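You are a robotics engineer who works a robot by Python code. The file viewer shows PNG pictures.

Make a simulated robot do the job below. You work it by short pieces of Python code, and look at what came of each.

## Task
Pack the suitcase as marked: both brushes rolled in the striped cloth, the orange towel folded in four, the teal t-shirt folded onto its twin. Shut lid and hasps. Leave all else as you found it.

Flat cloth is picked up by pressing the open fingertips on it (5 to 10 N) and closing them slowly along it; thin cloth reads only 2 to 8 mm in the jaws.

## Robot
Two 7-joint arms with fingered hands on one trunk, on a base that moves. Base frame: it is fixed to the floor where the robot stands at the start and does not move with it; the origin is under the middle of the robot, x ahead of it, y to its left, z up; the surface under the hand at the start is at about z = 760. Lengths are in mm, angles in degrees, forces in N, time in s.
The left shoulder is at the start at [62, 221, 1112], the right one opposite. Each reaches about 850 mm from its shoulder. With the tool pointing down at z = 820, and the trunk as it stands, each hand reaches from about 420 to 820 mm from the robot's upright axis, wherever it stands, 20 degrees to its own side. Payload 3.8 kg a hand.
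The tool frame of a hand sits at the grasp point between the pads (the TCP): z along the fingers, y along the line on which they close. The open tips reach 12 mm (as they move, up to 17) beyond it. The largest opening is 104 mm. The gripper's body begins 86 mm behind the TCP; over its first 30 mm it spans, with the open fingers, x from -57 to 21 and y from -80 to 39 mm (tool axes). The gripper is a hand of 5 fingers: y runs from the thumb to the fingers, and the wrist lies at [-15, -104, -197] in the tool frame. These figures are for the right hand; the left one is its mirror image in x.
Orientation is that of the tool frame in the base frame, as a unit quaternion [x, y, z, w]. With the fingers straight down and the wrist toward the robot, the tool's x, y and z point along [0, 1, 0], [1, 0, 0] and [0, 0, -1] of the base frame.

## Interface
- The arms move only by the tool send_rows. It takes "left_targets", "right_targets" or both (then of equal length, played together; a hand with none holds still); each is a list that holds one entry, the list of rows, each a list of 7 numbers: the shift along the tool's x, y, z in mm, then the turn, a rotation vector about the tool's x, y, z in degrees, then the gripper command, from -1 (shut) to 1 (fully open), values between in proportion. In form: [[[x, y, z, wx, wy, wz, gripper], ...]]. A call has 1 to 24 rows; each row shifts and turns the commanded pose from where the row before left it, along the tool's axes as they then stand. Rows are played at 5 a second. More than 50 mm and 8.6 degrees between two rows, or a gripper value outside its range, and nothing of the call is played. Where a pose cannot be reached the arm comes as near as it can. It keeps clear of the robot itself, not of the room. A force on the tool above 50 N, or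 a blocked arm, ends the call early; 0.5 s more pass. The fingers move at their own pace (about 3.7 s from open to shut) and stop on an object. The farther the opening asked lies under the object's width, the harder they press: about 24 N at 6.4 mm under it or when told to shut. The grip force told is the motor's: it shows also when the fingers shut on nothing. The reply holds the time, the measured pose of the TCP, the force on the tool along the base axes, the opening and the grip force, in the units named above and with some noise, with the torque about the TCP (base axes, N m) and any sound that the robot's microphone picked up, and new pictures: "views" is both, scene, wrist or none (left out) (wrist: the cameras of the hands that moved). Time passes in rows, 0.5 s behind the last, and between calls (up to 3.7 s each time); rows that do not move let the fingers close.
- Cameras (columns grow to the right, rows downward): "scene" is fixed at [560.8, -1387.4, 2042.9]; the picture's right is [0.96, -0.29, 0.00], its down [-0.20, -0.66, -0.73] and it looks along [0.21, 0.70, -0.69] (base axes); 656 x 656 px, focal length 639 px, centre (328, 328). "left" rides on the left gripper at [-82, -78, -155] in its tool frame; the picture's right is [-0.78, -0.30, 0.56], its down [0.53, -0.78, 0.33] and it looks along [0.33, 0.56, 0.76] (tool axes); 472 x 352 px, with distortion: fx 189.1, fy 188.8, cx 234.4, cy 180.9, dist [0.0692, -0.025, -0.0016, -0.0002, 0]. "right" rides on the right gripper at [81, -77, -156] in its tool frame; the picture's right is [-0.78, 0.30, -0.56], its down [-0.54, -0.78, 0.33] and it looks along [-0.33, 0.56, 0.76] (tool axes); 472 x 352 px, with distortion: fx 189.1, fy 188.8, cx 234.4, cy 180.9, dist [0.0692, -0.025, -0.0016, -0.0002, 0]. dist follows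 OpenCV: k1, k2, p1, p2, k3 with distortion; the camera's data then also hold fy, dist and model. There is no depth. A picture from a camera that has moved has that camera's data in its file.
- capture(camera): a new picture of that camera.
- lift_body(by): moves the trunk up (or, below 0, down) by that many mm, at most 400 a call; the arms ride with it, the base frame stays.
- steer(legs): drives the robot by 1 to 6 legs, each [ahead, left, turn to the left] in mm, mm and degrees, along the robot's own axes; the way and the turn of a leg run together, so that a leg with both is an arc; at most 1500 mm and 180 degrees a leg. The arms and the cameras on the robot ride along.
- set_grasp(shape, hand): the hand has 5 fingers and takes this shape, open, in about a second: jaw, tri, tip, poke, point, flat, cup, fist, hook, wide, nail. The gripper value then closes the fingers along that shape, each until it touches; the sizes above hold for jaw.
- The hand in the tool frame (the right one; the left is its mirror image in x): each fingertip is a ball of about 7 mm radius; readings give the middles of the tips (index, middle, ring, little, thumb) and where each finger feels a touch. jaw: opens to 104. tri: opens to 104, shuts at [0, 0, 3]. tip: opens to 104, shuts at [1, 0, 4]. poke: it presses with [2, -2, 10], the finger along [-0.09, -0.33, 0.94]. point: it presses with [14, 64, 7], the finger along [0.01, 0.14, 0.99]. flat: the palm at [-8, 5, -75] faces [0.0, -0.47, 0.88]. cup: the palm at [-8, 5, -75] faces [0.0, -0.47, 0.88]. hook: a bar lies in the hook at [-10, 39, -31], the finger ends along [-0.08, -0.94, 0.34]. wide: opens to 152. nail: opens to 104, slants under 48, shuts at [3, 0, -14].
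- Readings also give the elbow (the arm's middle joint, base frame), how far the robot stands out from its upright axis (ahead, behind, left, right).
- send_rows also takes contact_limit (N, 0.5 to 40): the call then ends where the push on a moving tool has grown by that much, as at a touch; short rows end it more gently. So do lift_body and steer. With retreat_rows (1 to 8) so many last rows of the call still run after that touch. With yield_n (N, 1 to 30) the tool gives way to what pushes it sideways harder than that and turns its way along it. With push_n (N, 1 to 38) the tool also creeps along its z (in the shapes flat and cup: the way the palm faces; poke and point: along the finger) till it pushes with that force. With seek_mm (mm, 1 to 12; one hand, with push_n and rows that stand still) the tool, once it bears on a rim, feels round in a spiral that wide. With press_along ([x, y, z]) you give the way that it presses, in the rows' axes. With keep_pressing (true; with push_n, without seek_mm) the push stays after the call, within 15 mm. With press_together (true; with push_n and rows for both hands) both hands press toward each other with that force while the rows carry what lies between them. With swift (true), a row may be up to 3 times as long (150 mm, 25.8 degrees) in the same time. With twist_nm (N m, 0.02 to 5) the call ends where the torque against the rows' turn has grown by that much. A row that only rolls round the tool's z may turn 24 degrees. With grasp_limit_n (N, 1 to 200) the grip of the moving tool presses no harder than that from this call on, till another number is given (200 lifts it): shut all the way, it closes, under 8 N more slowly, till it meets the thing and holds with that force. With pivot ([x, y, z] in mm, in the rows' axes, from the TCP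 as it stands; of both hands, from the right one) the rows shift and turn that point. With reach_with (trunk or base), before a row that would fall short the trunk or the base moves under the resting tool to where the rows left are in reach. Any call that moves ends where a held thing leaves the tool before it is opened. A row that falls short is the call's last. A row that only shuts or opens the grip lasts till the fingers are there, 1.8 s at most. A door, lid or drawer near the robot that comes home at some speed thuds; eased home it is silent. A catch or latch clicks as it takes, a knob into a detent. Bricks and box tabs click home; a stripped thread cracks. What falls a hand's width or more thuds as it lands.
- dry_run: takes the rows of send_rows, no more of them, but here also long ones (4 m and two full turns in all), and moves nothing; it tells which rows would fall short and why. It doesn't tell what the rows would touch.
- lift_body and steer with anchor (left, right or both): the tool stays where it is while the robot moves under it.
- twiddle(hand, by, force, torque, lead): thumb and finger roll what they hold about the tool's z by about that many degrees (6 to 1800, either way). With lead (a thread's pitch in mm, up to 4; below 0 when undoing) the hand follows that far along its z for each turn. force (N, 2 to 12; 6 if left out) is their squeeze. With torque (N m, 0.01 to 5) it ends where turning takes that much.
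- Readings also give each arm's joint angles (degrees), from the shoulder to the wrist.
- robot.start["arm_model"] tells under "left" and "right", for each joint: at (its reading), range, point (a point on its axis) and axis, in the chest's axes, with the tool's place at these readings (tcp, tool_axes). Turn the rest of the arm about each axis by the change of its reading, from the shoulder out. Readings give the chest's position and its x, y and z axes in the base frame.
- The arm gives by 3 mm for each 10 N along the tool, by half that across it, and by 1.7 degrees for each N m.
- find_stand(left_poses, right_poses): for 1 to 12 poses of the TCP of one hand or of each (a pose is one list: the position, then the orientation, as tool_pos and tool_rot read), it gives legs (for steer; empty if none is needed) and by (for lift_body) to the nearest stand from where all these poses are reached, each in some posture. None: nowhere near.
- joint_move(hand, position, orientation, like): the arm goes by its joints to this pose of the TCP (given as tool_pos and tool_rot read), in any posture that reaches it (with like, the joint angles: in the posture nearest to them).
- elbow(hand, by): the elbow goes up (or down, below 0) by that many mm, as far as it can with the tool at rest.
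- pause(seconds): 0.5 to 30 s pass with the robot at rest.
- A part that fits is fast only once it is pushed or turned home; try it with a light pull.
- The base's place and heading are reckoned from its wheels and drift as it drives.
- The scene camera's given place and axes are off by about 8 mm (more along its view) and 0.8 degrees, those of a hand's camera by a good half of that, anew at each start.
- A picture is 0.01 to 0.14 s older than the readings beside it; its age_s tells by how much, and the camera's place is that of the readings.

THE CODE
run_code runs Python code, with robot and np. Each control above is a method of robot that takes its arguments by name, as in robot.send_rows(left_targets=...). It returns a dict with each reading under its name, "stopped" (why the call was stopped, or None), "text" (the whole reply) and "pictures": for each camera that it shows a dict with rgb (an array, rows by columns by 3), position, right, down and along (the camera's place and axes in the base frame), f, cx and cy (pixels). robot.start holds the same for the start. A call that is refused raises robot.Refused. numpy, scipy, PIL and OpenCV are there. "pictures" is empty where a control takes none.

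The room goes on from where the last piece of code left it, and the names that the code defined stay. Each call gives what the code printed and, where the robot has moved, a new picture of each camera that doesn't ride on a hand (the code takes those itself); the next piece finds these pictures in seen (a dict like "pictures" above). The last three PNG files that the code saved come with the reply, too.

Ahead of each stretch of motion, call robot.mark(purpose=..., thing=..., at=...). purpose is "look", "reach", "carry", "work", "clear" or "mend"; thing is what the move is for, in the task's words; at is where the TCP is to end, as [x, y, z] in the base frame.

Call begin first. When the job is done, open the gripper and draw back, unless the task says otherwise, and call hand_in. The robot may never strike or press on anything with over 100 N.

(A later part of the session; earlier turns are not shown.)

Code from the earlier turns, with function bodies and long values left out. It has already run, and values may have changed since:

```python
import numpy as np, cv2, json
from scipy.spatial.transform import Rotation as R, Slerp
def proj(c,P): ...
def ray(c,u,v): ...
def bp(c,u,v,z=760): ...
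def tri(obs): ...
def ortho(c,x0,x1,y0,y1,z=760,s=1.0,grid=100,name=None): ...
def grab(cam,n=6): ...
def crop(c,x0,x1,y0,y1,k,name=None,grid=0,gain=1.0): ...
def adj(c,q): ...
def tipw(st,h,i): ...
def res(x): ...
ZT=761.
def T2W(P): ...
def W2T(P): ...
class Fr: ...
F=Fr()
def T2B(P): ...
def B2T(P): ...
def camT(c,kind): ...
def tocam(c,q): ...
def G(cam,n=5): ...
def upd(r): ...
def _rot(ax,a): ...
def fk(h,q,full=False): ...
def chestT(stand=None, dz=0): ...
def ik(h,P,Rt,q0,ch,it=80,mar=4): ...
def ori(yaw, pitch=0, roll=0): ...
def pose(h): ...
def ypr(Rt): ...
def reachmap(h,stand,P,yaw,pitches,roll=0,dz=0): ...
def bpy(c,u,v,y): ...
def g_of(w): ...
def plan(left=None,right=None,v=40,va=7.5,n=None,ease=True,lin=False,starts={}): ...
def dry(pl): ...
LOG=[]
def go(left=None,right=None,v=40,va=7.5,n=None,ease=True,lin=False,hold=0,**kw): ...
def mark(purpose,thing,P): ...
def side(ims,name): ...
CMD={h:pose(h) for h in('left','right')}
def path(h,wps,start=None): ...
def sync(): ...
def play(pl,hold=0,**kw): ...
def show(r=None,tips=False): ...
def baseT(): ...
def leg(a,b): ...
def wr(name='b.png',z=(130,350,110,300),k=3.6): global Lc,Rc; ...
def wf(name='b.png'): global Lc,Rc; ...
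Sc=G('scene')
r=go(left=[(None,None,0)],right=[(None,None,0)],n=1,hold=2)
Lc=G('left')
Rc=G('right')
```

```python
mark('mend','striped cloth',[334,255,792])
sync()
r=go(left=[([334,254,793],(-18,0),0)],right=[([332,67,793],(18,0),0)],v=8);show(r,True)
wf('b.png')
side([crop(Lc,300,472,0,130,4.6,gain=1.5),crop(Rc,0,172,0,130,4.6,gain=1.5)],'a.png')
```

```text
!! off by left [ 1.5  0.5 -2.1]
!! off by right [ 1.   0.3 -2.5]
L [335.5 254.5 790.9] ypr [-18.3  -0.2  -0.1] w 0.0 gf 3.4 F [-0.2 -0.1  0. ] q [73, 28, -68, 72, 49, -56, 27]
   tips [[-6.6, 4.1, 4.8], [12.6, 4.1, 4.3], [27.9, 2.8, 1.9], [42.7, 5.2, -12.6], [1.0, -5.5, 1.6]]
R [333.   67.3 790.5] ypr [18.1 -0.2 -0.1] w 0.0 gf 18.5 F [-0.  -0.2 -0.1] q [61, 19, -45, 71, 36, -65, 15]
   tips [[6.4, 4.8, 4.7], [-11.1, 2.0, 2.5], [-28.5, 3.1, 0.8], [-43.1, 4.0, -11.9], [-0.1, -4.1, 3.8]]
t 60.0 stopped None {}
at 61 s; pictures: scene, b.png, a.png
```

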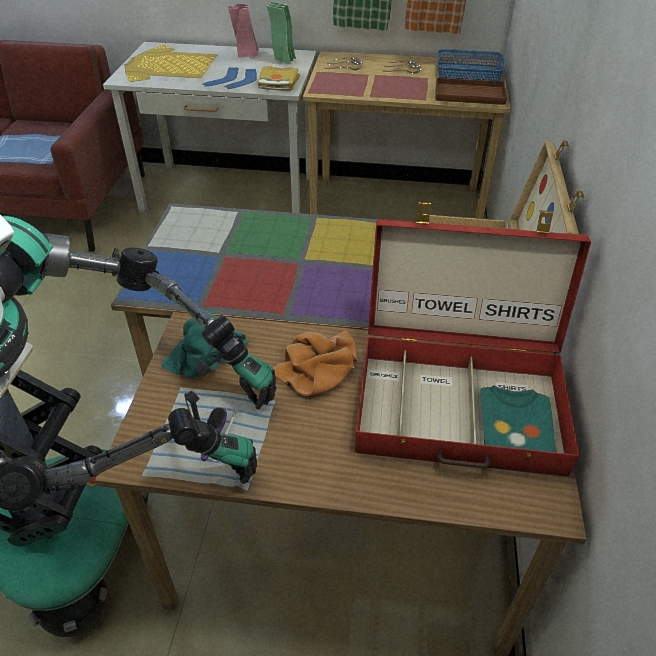

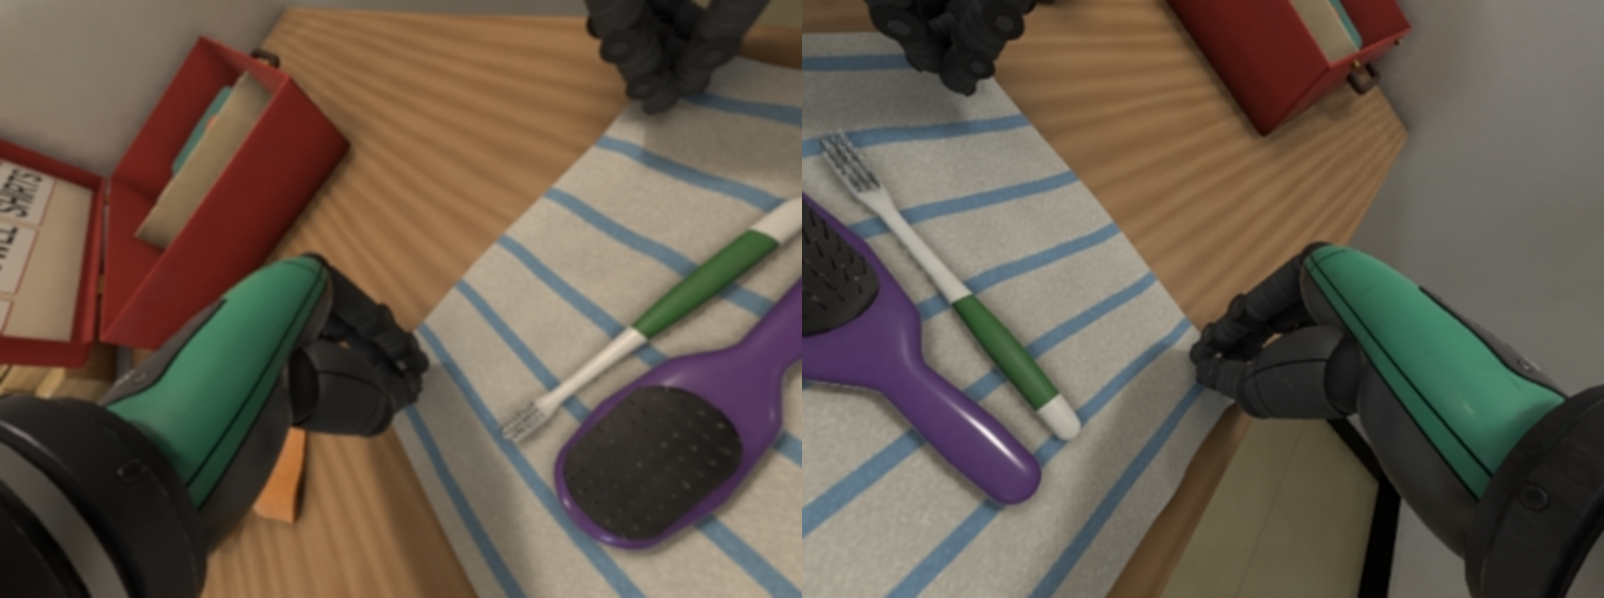

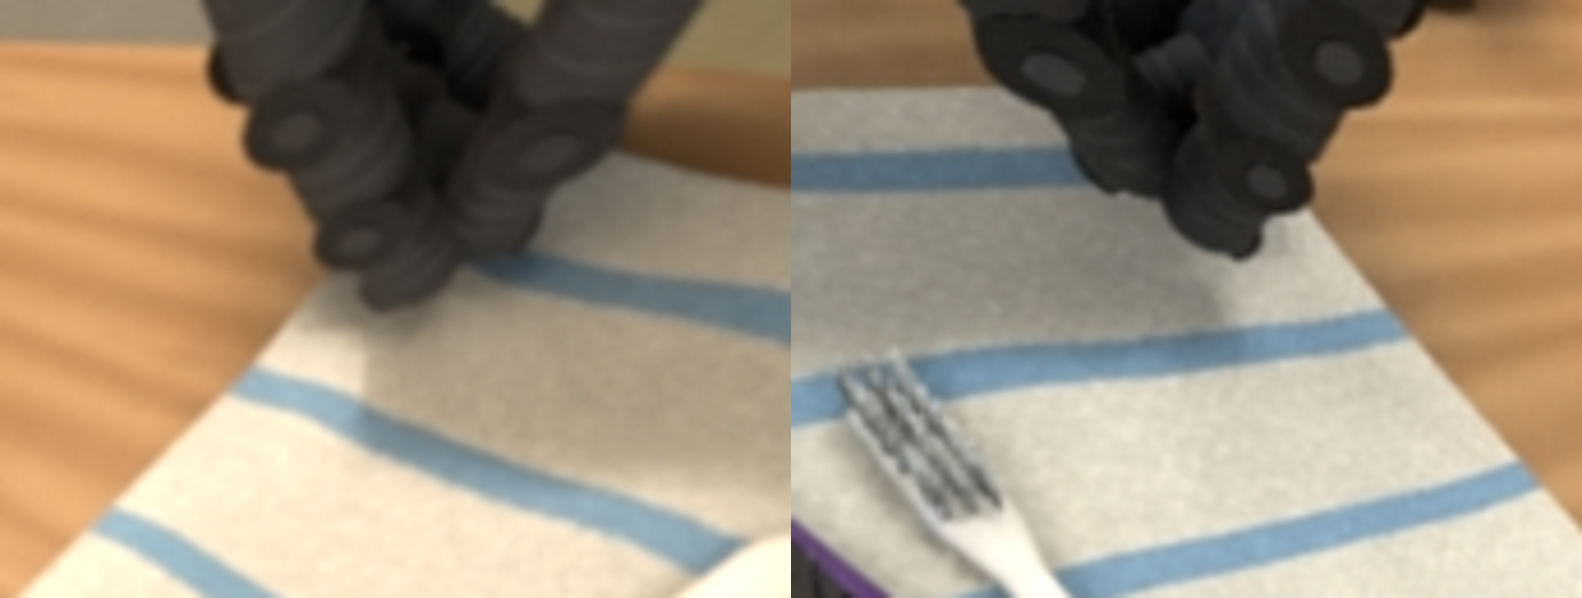

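```python
Sc=G('scene')
side([ortho(Lc,180,420,0,330,z=ZT+4,s=2,grid=20),ortho(Rc,180,420,0,330,z=ZT+4,s=2,grid=20),ortho(Sc,180,420,0,330,z=ZT+4,s=2,grid=20)],'a.png')
def dry(pl):
    N=len(next(iter(pl.values()))['rows']);k=int(np.ceil(N/24));kw={}
    for h,x in pl.items():
        p_,r_=CMD[h];rows=[]
        for i in sorted(set(list(range(k-1,N,k))+[N-1])):
            rows.append([*map(float,r_.inv().apply(x['P'][i]-p_)),*map(float,np.degrees((r_.inv()*x['R'][i]).as_rotvec())),g_of(x['W'][i])]);p_,r_=x['P'][i],x['R'][i]
        kw[h+'_targets']=[rows]
    return '\n'.join(l for l in robot.dry_run(**kw)['text'].split('\n') if 'fingertips' not in l)
for y in(55,65,75,85):
    pl=plan(left=[([343,255,790],(-y,0),64),([348,228,776],(-y,0),64)],right=[([341,65,790],(y,0),64),([346,92,776],(y,0),64)]);print(y,dry(pl))
print(robot.find_stand(left_poses=[[*T2B([348,228,776]),*(F.R*ori(-85)).as_quat()]],right_poses=[[*T2B([346,92,776]),*(F.R*ori(85)).as_quat()]])['text'])
```

```text
55 every row is in reach
65 every row is in reach
75 left hand would fall short: row 10 (row 10: the arm is stretched; short by 16.0 mm and 0.0 degrees; the last pose is in reach with the trunk moved by -100.0 mm; with reach_with the robot looks for a place from which the rows are in reach)
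right hand would fall short: row 10 (row 10: the arm is stretched; short by 19.0 mm and 0.0 degrees; the last pose is in reach with the trunk moved by -100.0 mm; with reach_with the robot looks for a place from which the rows are in reach)
85 left hand would fall short: row 10, 11 (row 10: the arm is stretched; short by 7.0 mm and 5.0 degrees; the last pose is in reach with the trunk moved by -150.0 mm; with reach_with the robot looks for a place from which the rows are in reach)
right hand would fall short: row 9, 10, 11 (row 9: the arm is stretched; short by 2.0 mm and 3.0 degrees; the last pose is in reach with the trunk moved by -150.0 mm; with reach_with the robot looks for a place from which the rows are in reach)
legs: [[75.0, 75.0, 0.0]]
by: -100.0
at 61 s; pictures: scene, a.png
```

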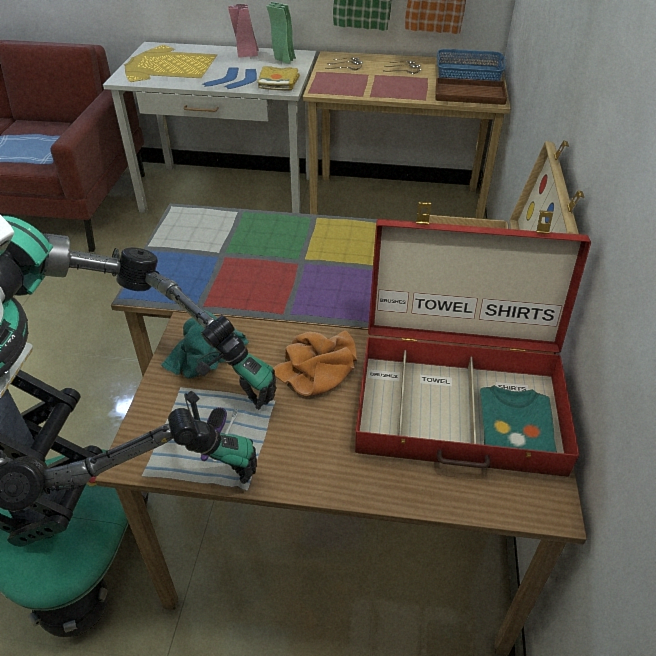

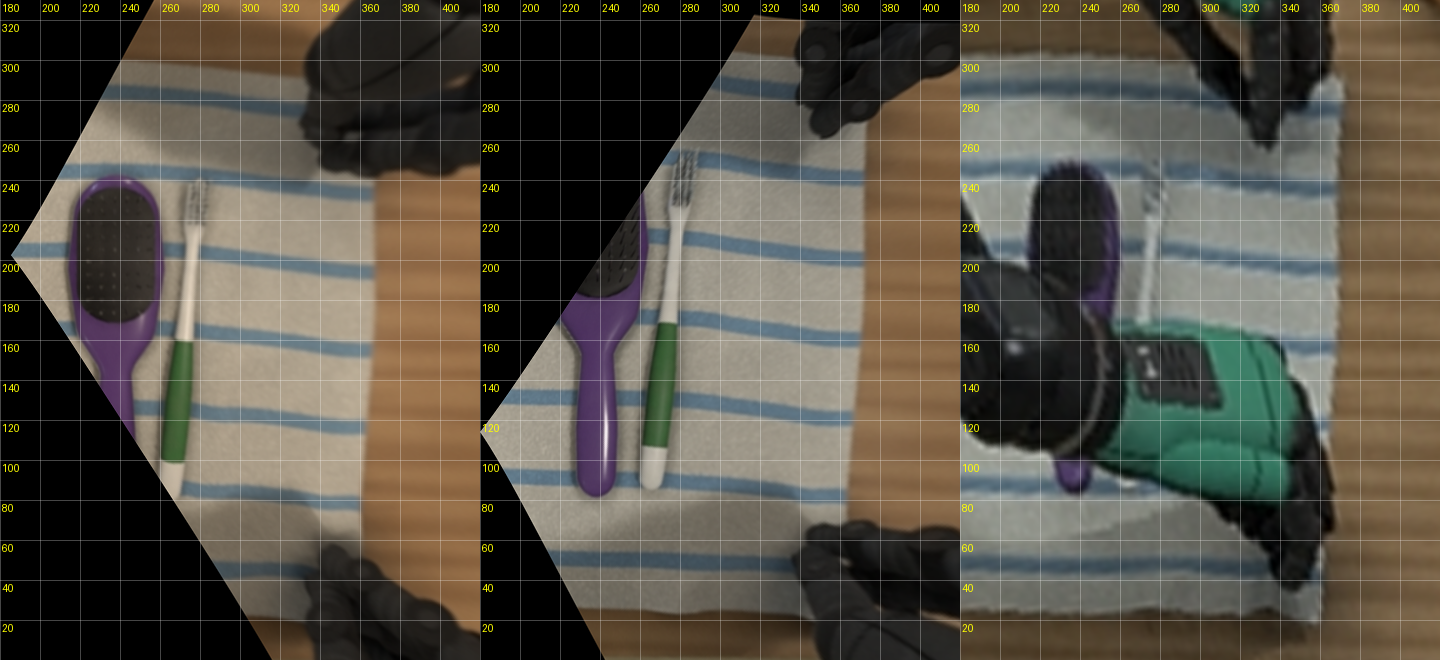

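```python
mark('mend','striped cloth',[334,246,777])
r=go(left=[([334,250,798],(-40,0),40),([334,246,792],(-60,1.5),66)],right=[([331,68,798],(40,0),40),([331,70,792],(60,1.5),66)],va=5,hold=3)
r=go(left=[([334,246,779],None,66)],right=[([331,70,779],None,66)],n=2)
r=go(left=[(None,None,66)],right=[(None,None,66)],n=5,push_n=8);show(r,True)
Lc=G('left');Rc=G('right');side([crop(Lc,0,472,0,352,1.7),crop(Rc,0,472,0,352,1.7)],'a.png')
dl=ori(-60).apply([0,1,0]);dr=ori(60).apply([0,1,0])
r=go(left=[(CMD['left'][0]+dl*24,None,12)],right=[(CMD['right'][0]+dr*24,None,12)],n=14,ease=False,push_n=8);show(r,True)
wf('b.png')
```

```text
!! off by right [ 0.7  0.1 -2.4]
!! off by right [ 0.7  0.3 -3. ]
L [334.8 246.3 776.1] ypr [-59.7   1.    0.3] w 65.4 gf 0.0 F [ 0.6 -0.2  8.4] q [73, 21, -60, 50, 83, -58, -43]
   tips [[-6.1, 40.8, 3.9], [11.2, 40.3, 4.1], [28.0, 40.3, 1.5], [42.5, 41.7, -12.8], [1.4, -40.8, 3.2]]
R [331.3  70.6 774.9] ypr [59.9  0.9 -0. ] w 69.4 gf 5.4 F [0.7 0.8 8.8] q [67, 14, -41, 48, 67, -66, -47]
   tips [[6.4, 39.8, 4.4], [-11.0, 40.2, 2.4], [-27.6, 40.6, 0.8], [-42.2, 43.8, -12.0], [-0.2, -41.5, 4.1]]
t 65.8 stopped None {'left_mean force': [0.14, -0.3, 6.57], 'right_mean force': [0.53, 0.29, 6.1], 'right_touch': [None, None, None, None, [4.6, -45.9, 11.9]]}
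L [346.7 226.1 774.2] ypr [-59.7   2.    0.1] w 12.4 gf 8.9 F [-1.1  2.5  9.9] q [75, 15, -59, 42, 84, -57, -46]
   tips [[-6.3, 10.5, 2.2], [10.6, 8.9, 1.5], [28.0, 9.0, -0.2], [43.1, 11.3, -12.6], [-1.0, -1.4, -0.8]]
R [342.5  91.4 772.4] ypr [60.   1.6  0.1] w 13.3 gf 13.0 F [ 0.  -1.1  6.3] q [70, 9, -41, 40, 67, -64, -50]
   tips [[5.8, 11.2, 1.5], [-11.2, 11.3, 1.3], [-28.2, 10.5, 1.3], [-42.9, 11.9, -12.3], [1.5, -2.5, -1.1]]
t 69.1 stopped None {}
at 70 s; pictures: scene, a.png, b.png
```

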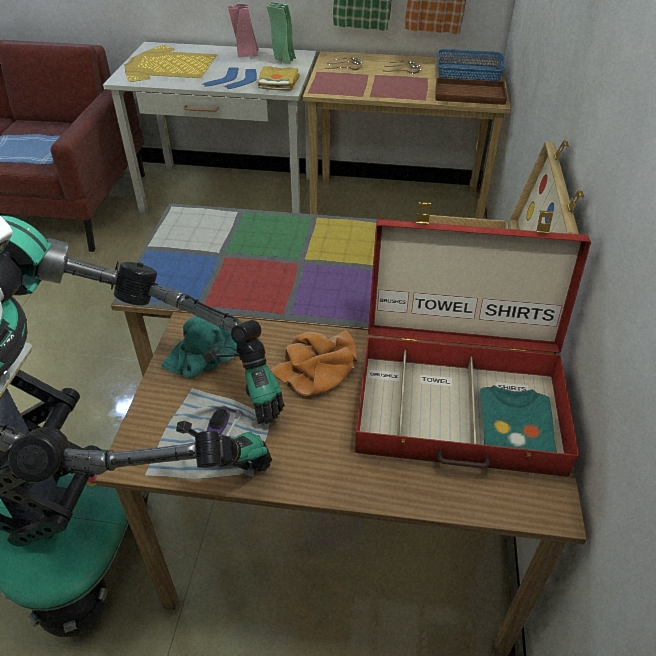

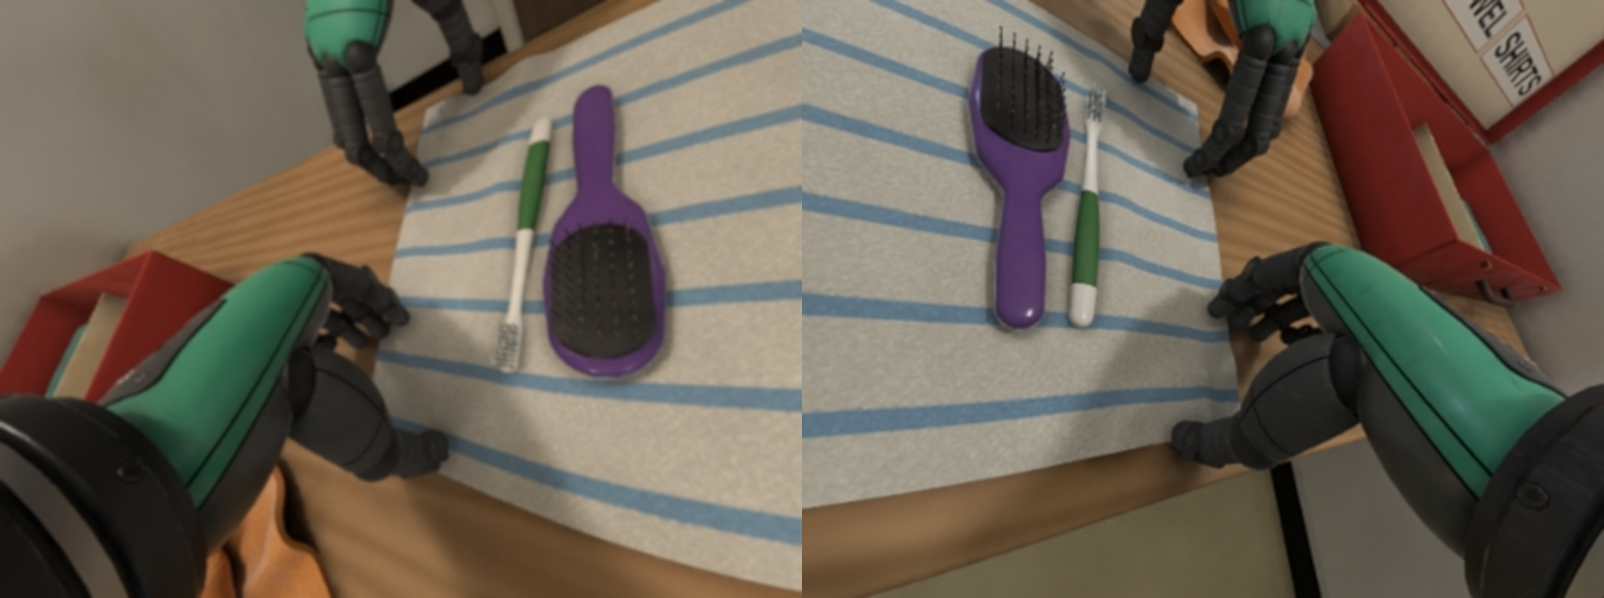

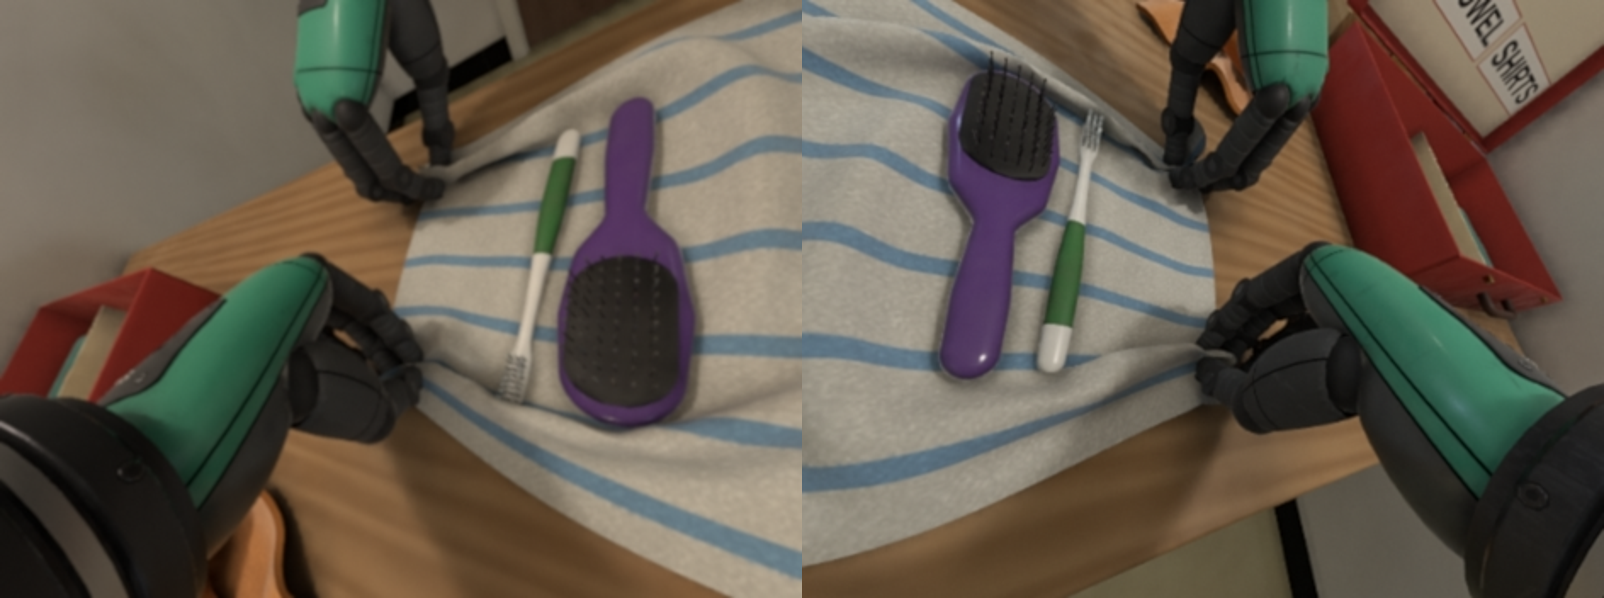

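```python
r=go(left=[(None,None,0)],right=[(None,None,0)],n=1,hold=2);show(r)
def rv(a,o): return R.from_euler('y',a,degrees=True)*(o if isinstance(o,R) else ori(*o))   # a>0: wrist leans to +u
mark('work','striped cloth',[285,228,835])
pl=plan(left=[([335,227,803],rv(-8,(-60,0)),0),([305,228,828],rv(-20,(-60,0)),0),([278,229,833],rv(-30,(-60,0)),0)],
        right=[([330,91,802],rv(-8,(60,0)),0),([299,90,826],rv(-20,(60,0)),0),([272,89,831],rv(-30,(60,0)),0)],v=12,va=4);print(dry(pl))
r=play(pl);show(r)
wf('b.png');Sc=G('scene');crop(Sc,120,320,340,500,5,'a.png',gain=1.3)
```

```text
L [347.4 225.4 775. ] ypr [-59.7   2.    0.2] w 6.2 gf 24.2 F [0.7 0.9 9.8] q [75, 15, -59, 42, 84, -57, -46]
R [342.9  91.1 773.3] ypr [60.   1.7  0.1] w 8.1 gf 23.5 F [-0.8 -0.7  8.2] q [70, 9, -41, 40, 67, -64, -50]
t 70.5 stopped None {'left_mean force': [0.54, 0.22, 9.58], 'right_mean force': [-1.13, 0.11, 7.79]}
every row is in reach
!! off by left [ 0.7  0.1 -5.5]
!! off by right [ 1.1 -0.5 -4.5]
L [278.7 229.1 827.5] ypr [-56.7  15.5  25.7] w 4.0 gf 23.9 F [-0.6  0.8  0. ] q [61, 43, -63, 100, 46, -38, -12]
R [273.1  88.5 826.5] ypr [ 56.7  15.6 -25.7] w 6.8 gf 24.4 F [ 0.1  0.4 -0.1] q [45, 32, -41, 100, 45, -48, -29]
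t 73.0 stopped None {}
at 73 s; pictures: scene, b.png, a.png
```

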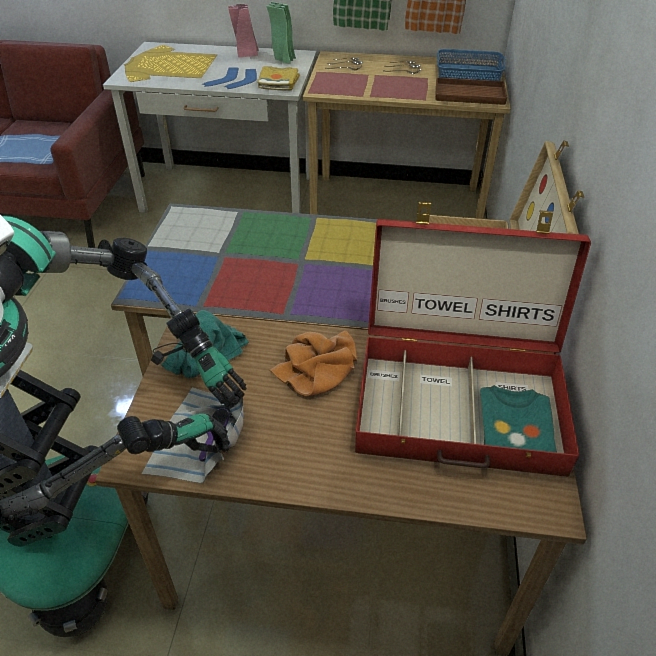

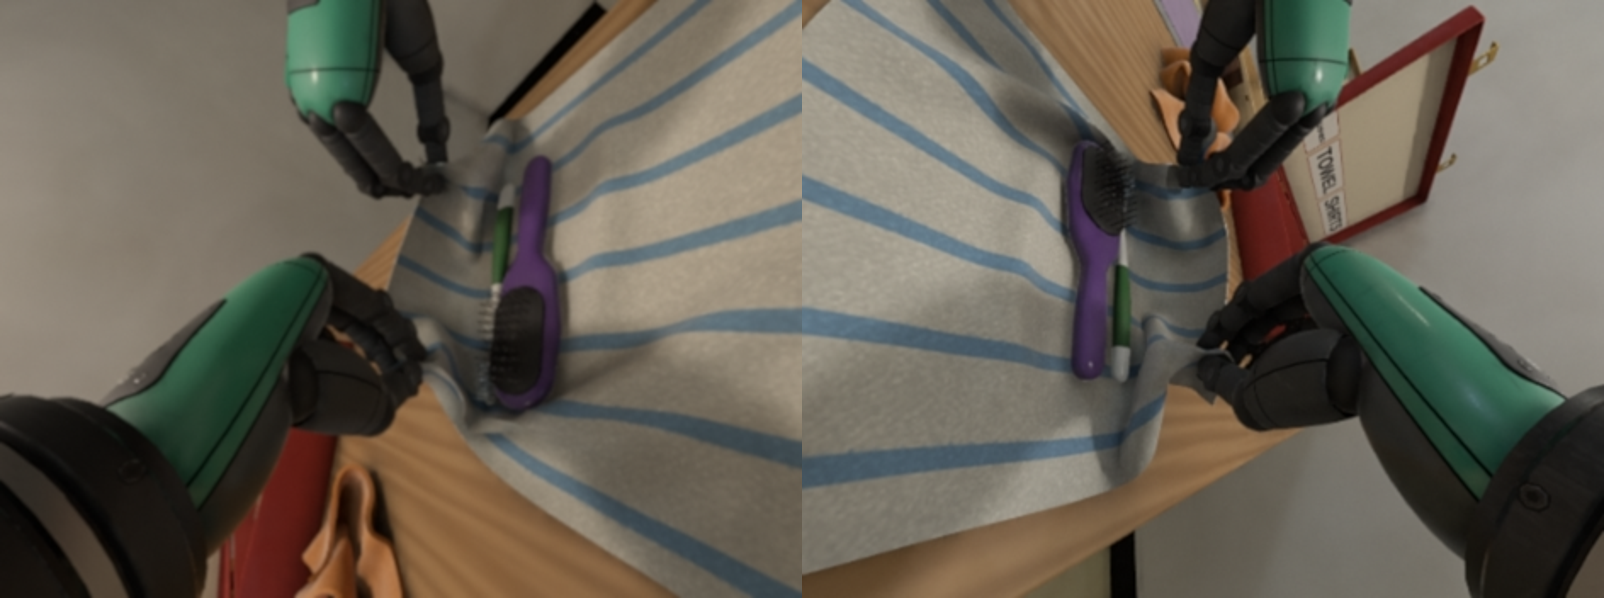

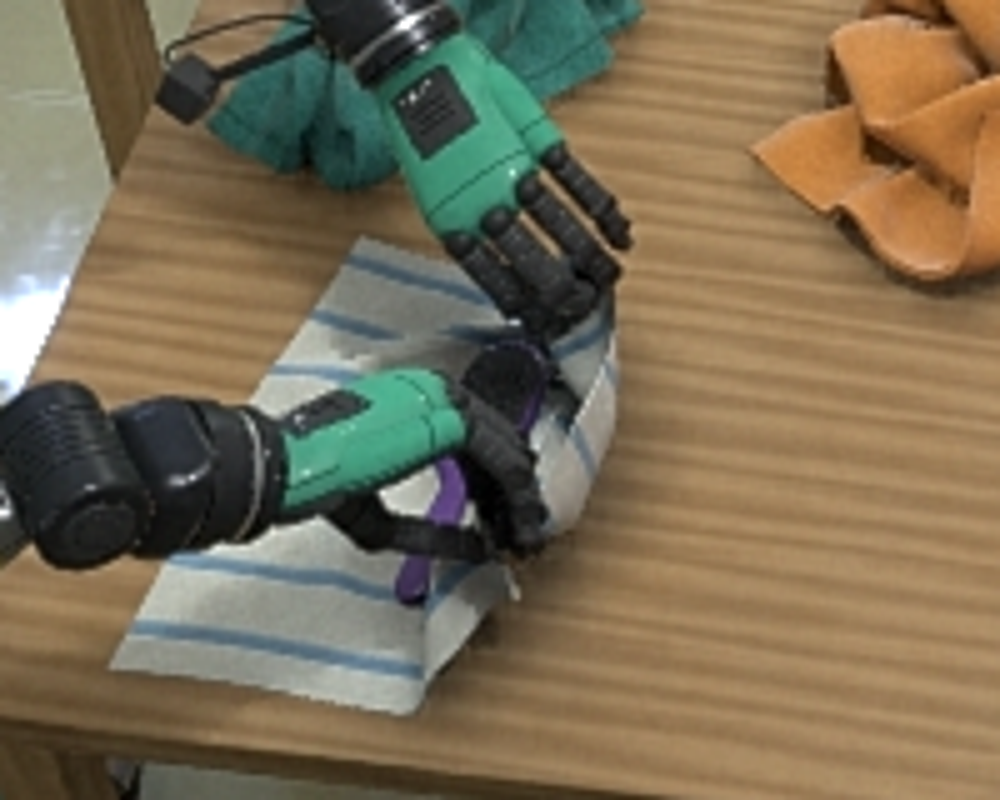

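```python
sync()
def t2(l,r_,k=1.7): return tri([(Lc,l[0]/k-.5,l[1]/k-.5),(Rc,(r_[0]-802)/k-.5,r_[1]/k-.5)])
print('handle end',t2((538,163),(1088,372)));print('head end',t2((517,404),(1084,145)))
print('tb green top',t2((499,284),(1122,263)),'green end',t2((505,208),(1122,347)))
side([crop(Lc,200,380,50,290,4,gain=1.5),crop(Rc,110,290,50,290,4,gain=1.5)],'a.png')
```

```text
handle end (array([233.3,  87.8, 774.9]), [2.9161496906158924, 2.9161496906158404])
head end (array([238.3, 240.1, 778.2]), [1.1590140021577535, 1.1590140021578967])
tb green top (array([263.4, 163.2, 776.8]), [3.859548912361778, 3.859548912361855]) green end (array([261.6, 104.6, 775.1]), [3.2054225671453462, 3.2054225671455376])
at 73 s; pictures: a.png
```

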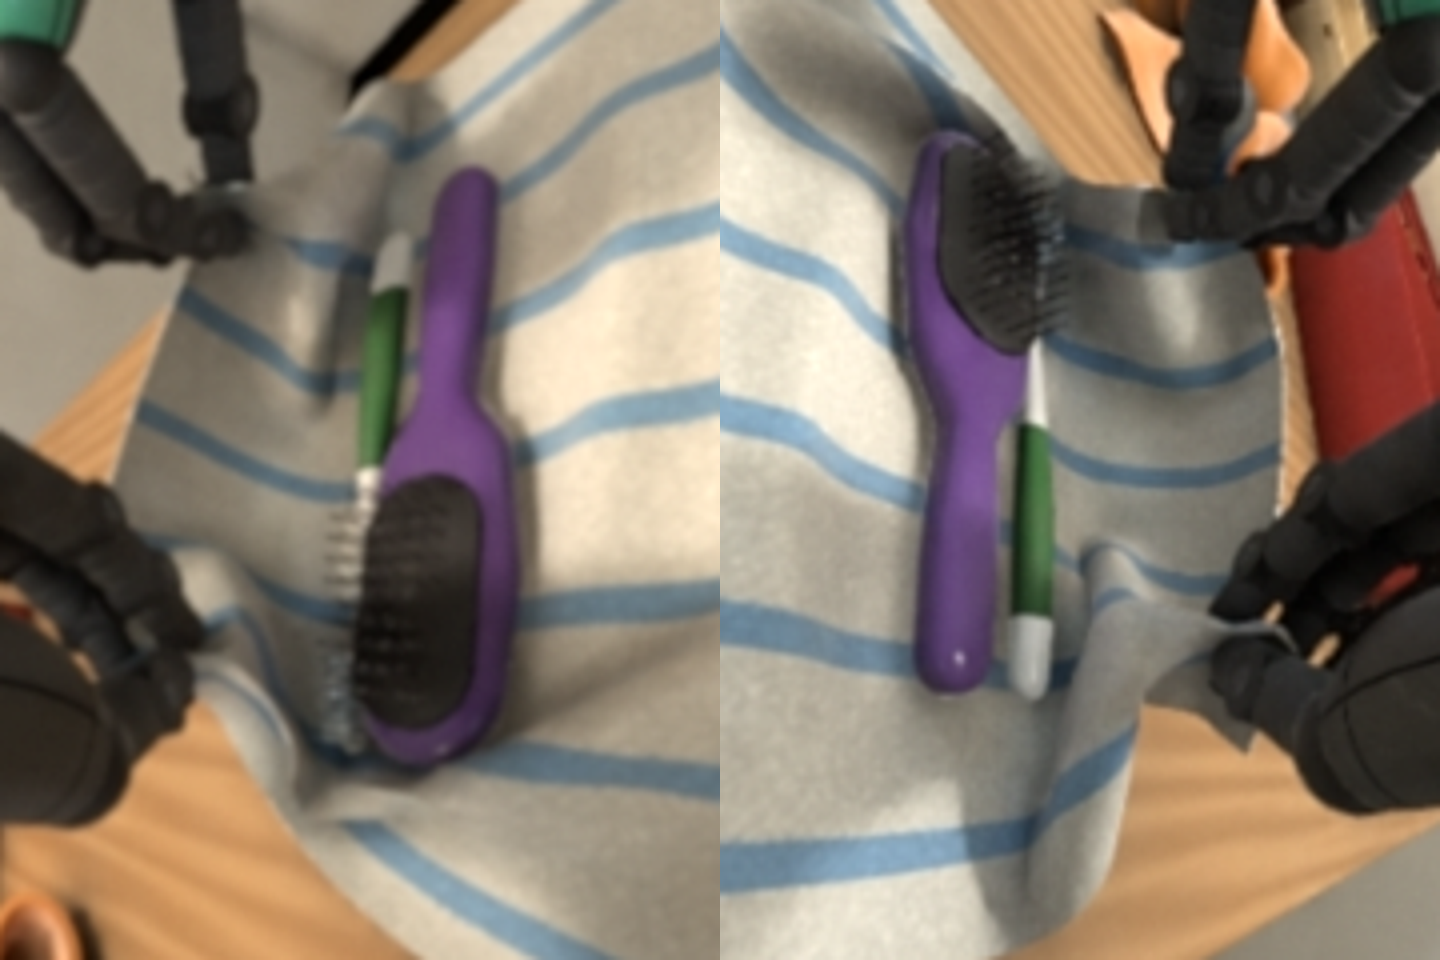

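```python
mark('work','striped cloth',[205,236,803])
pl=plan(left=[([245,233,828],rv(-38,(-60,0)),0),([215,236,815],rv(-45,(-60,0)),0),([200,237,800],rv(-47,(-60,0)),0)],
        right=[([239,85,824],rv(-38,(60,0)),0),([210,82,810],rv(-45,(60,0)),0),([196,81,796],rv(-47,(60,0)),0)],v=11,va=4);print(dry(pl))
r=play(pl);show(r)
wf('b.png');Sc=G('scene');crop(Sc,120,320,340,500,5,'a.png',gain=1.3)
```

```text
every row is in reach
L [199.8 237.4 799.9] ypr [-50.   28.2  39.2] w 2.2 gf 23.7 F [-0.8  0.6  0.8] q [31, 49, -50, 118, 1, -28, 6]
R [195.9  81.1 795.6] ypr [ 49.4  28.3 -39.3] w 4.0 gf 24.3 F [-0.2  0.5 -0.1] q [18, 38, -34, 118, 16, -29, -22]
t 75.4 stopped None {}
at 76 s; pictures: scene, b.png, a.png
```

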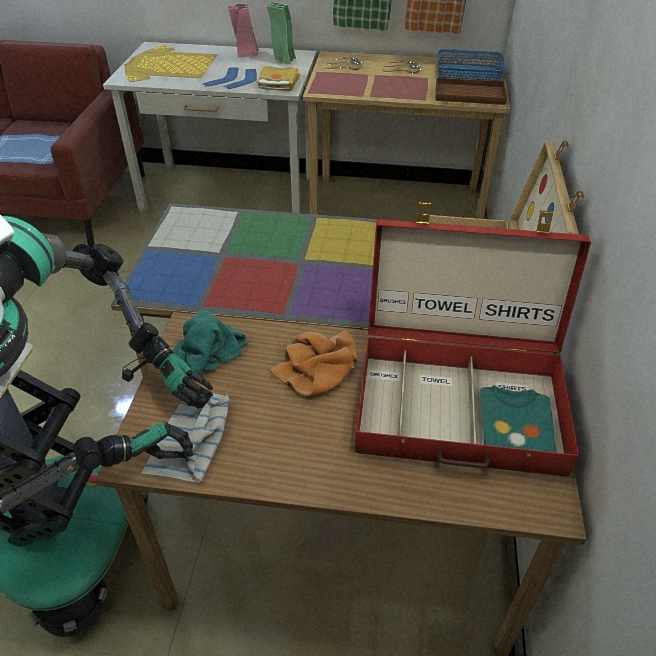

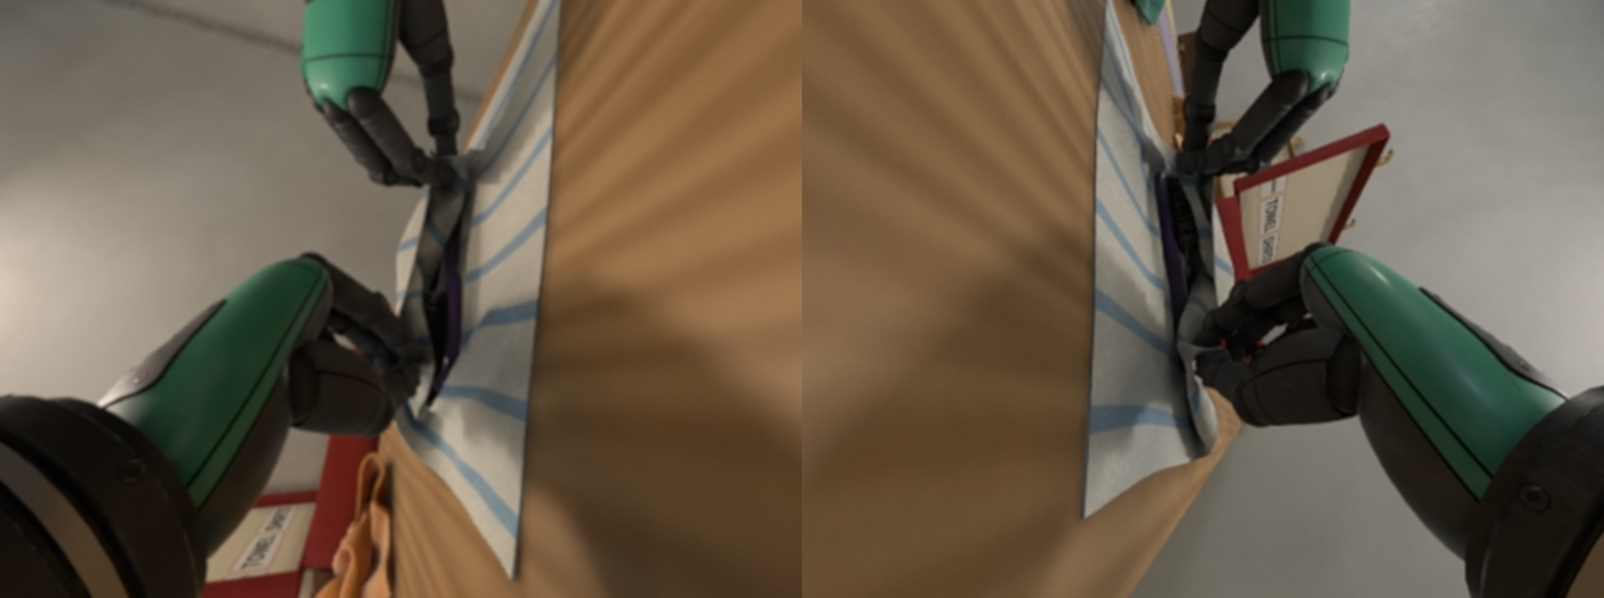

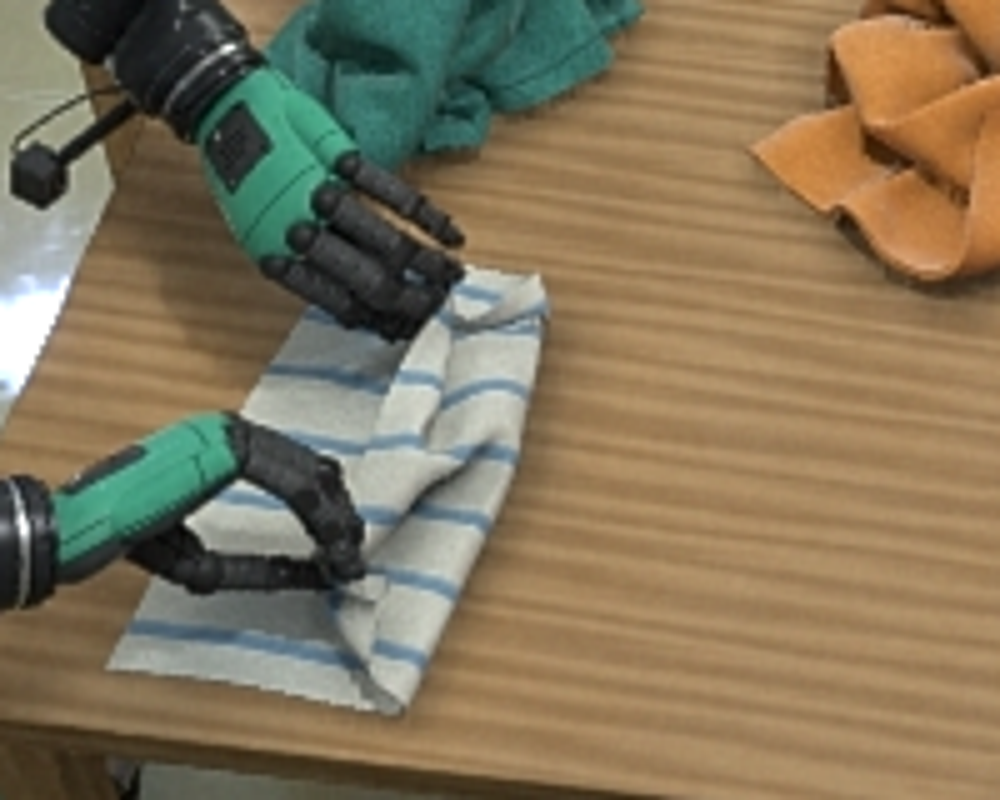

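```python
mark('clear','striped cloth',[160,255,835])
pl=plan(left=[([194,247,798],None,26),([184,256,802],None,44),([160,258,835],rv(-25,(-60,0)),50)],
        right=[([190,71,794],None,26),([180,62,798],None,44),([156,60,832],rv(-25,(60,0)),50)],n=12,ease=False)
r=play(pl);show(r)
wf('b.png');Sc=G('scene');crop(Sc,120,320,340,500,5,'a.png',gain=1.3)
```

```text
L [160.2 257.7 834.7] ypr [-57.5  13.2  21.4] w 49.0 gf 0.2 F [-0.5  0.4  0.1] q [49, 60, -56, 126, 43, -43, -1]
R [156.2  59.9 831.8] ypr [ 57.5  13.2 -21.5] w 49.0 gf 0.1 F [ 0.   0.2 -0.5] q [29, 47, -34, 125, 44, -53, -17]
t 78.4 stopped None {}
at 78 s; pictures: scene, b.png, a.png
```

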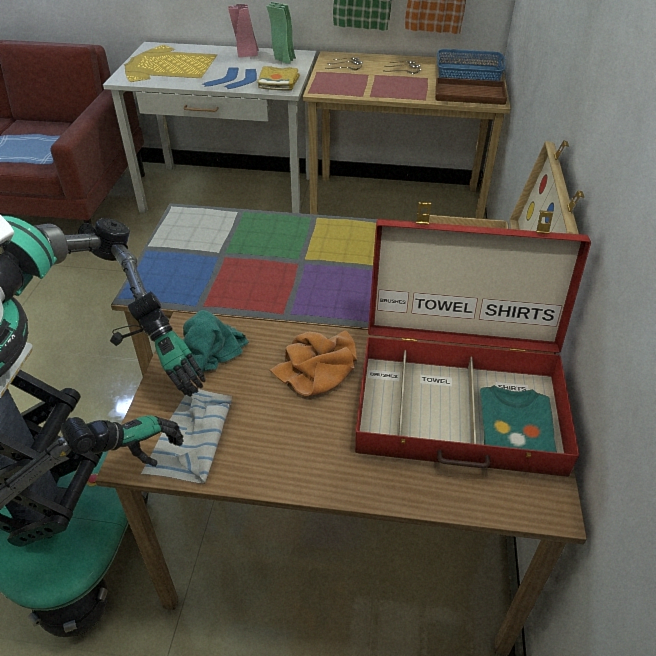

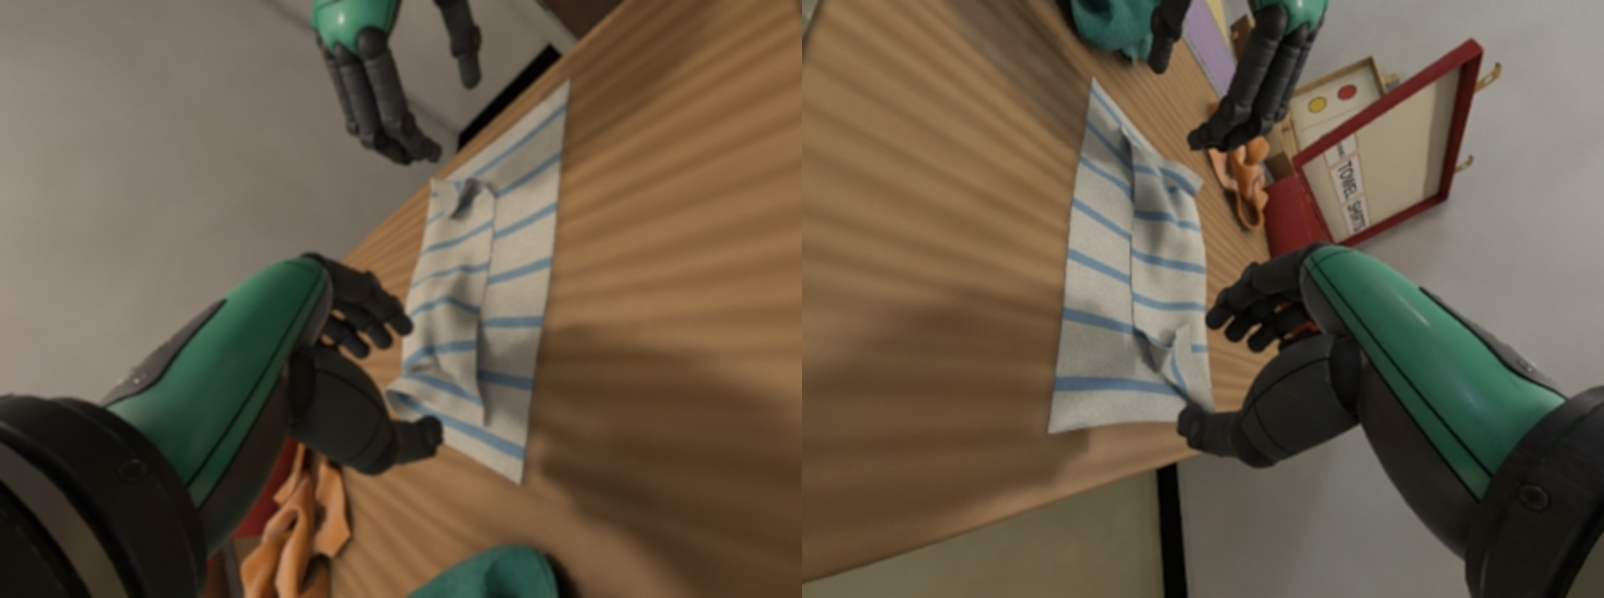

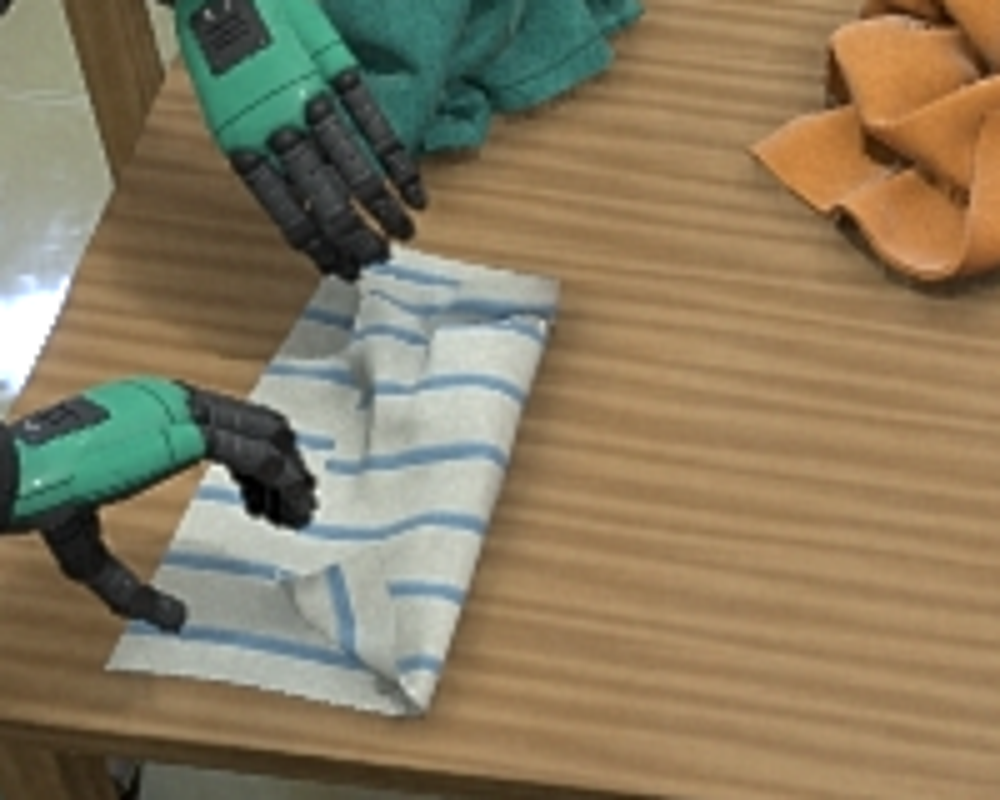

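```python
side([ortho(Lc,80,320,0,330,z=ZT+8,s=2,grid=20),ortho(Rc,80,320,0,330,z=ZT+8,s=2,grid=20),ortho(Sc,80,320,0,330,z=ZT+8,s=2,grid=20)],'a.png')
side([crop(Lc,210,350,30,300,4.4,gain=1.4,grid=20),crop(Rc,130,270,30,300,4.4,gain=1.4,grid=20)],'b.png')
```

```text
at 78 s; pictures: a.png, b.png
```

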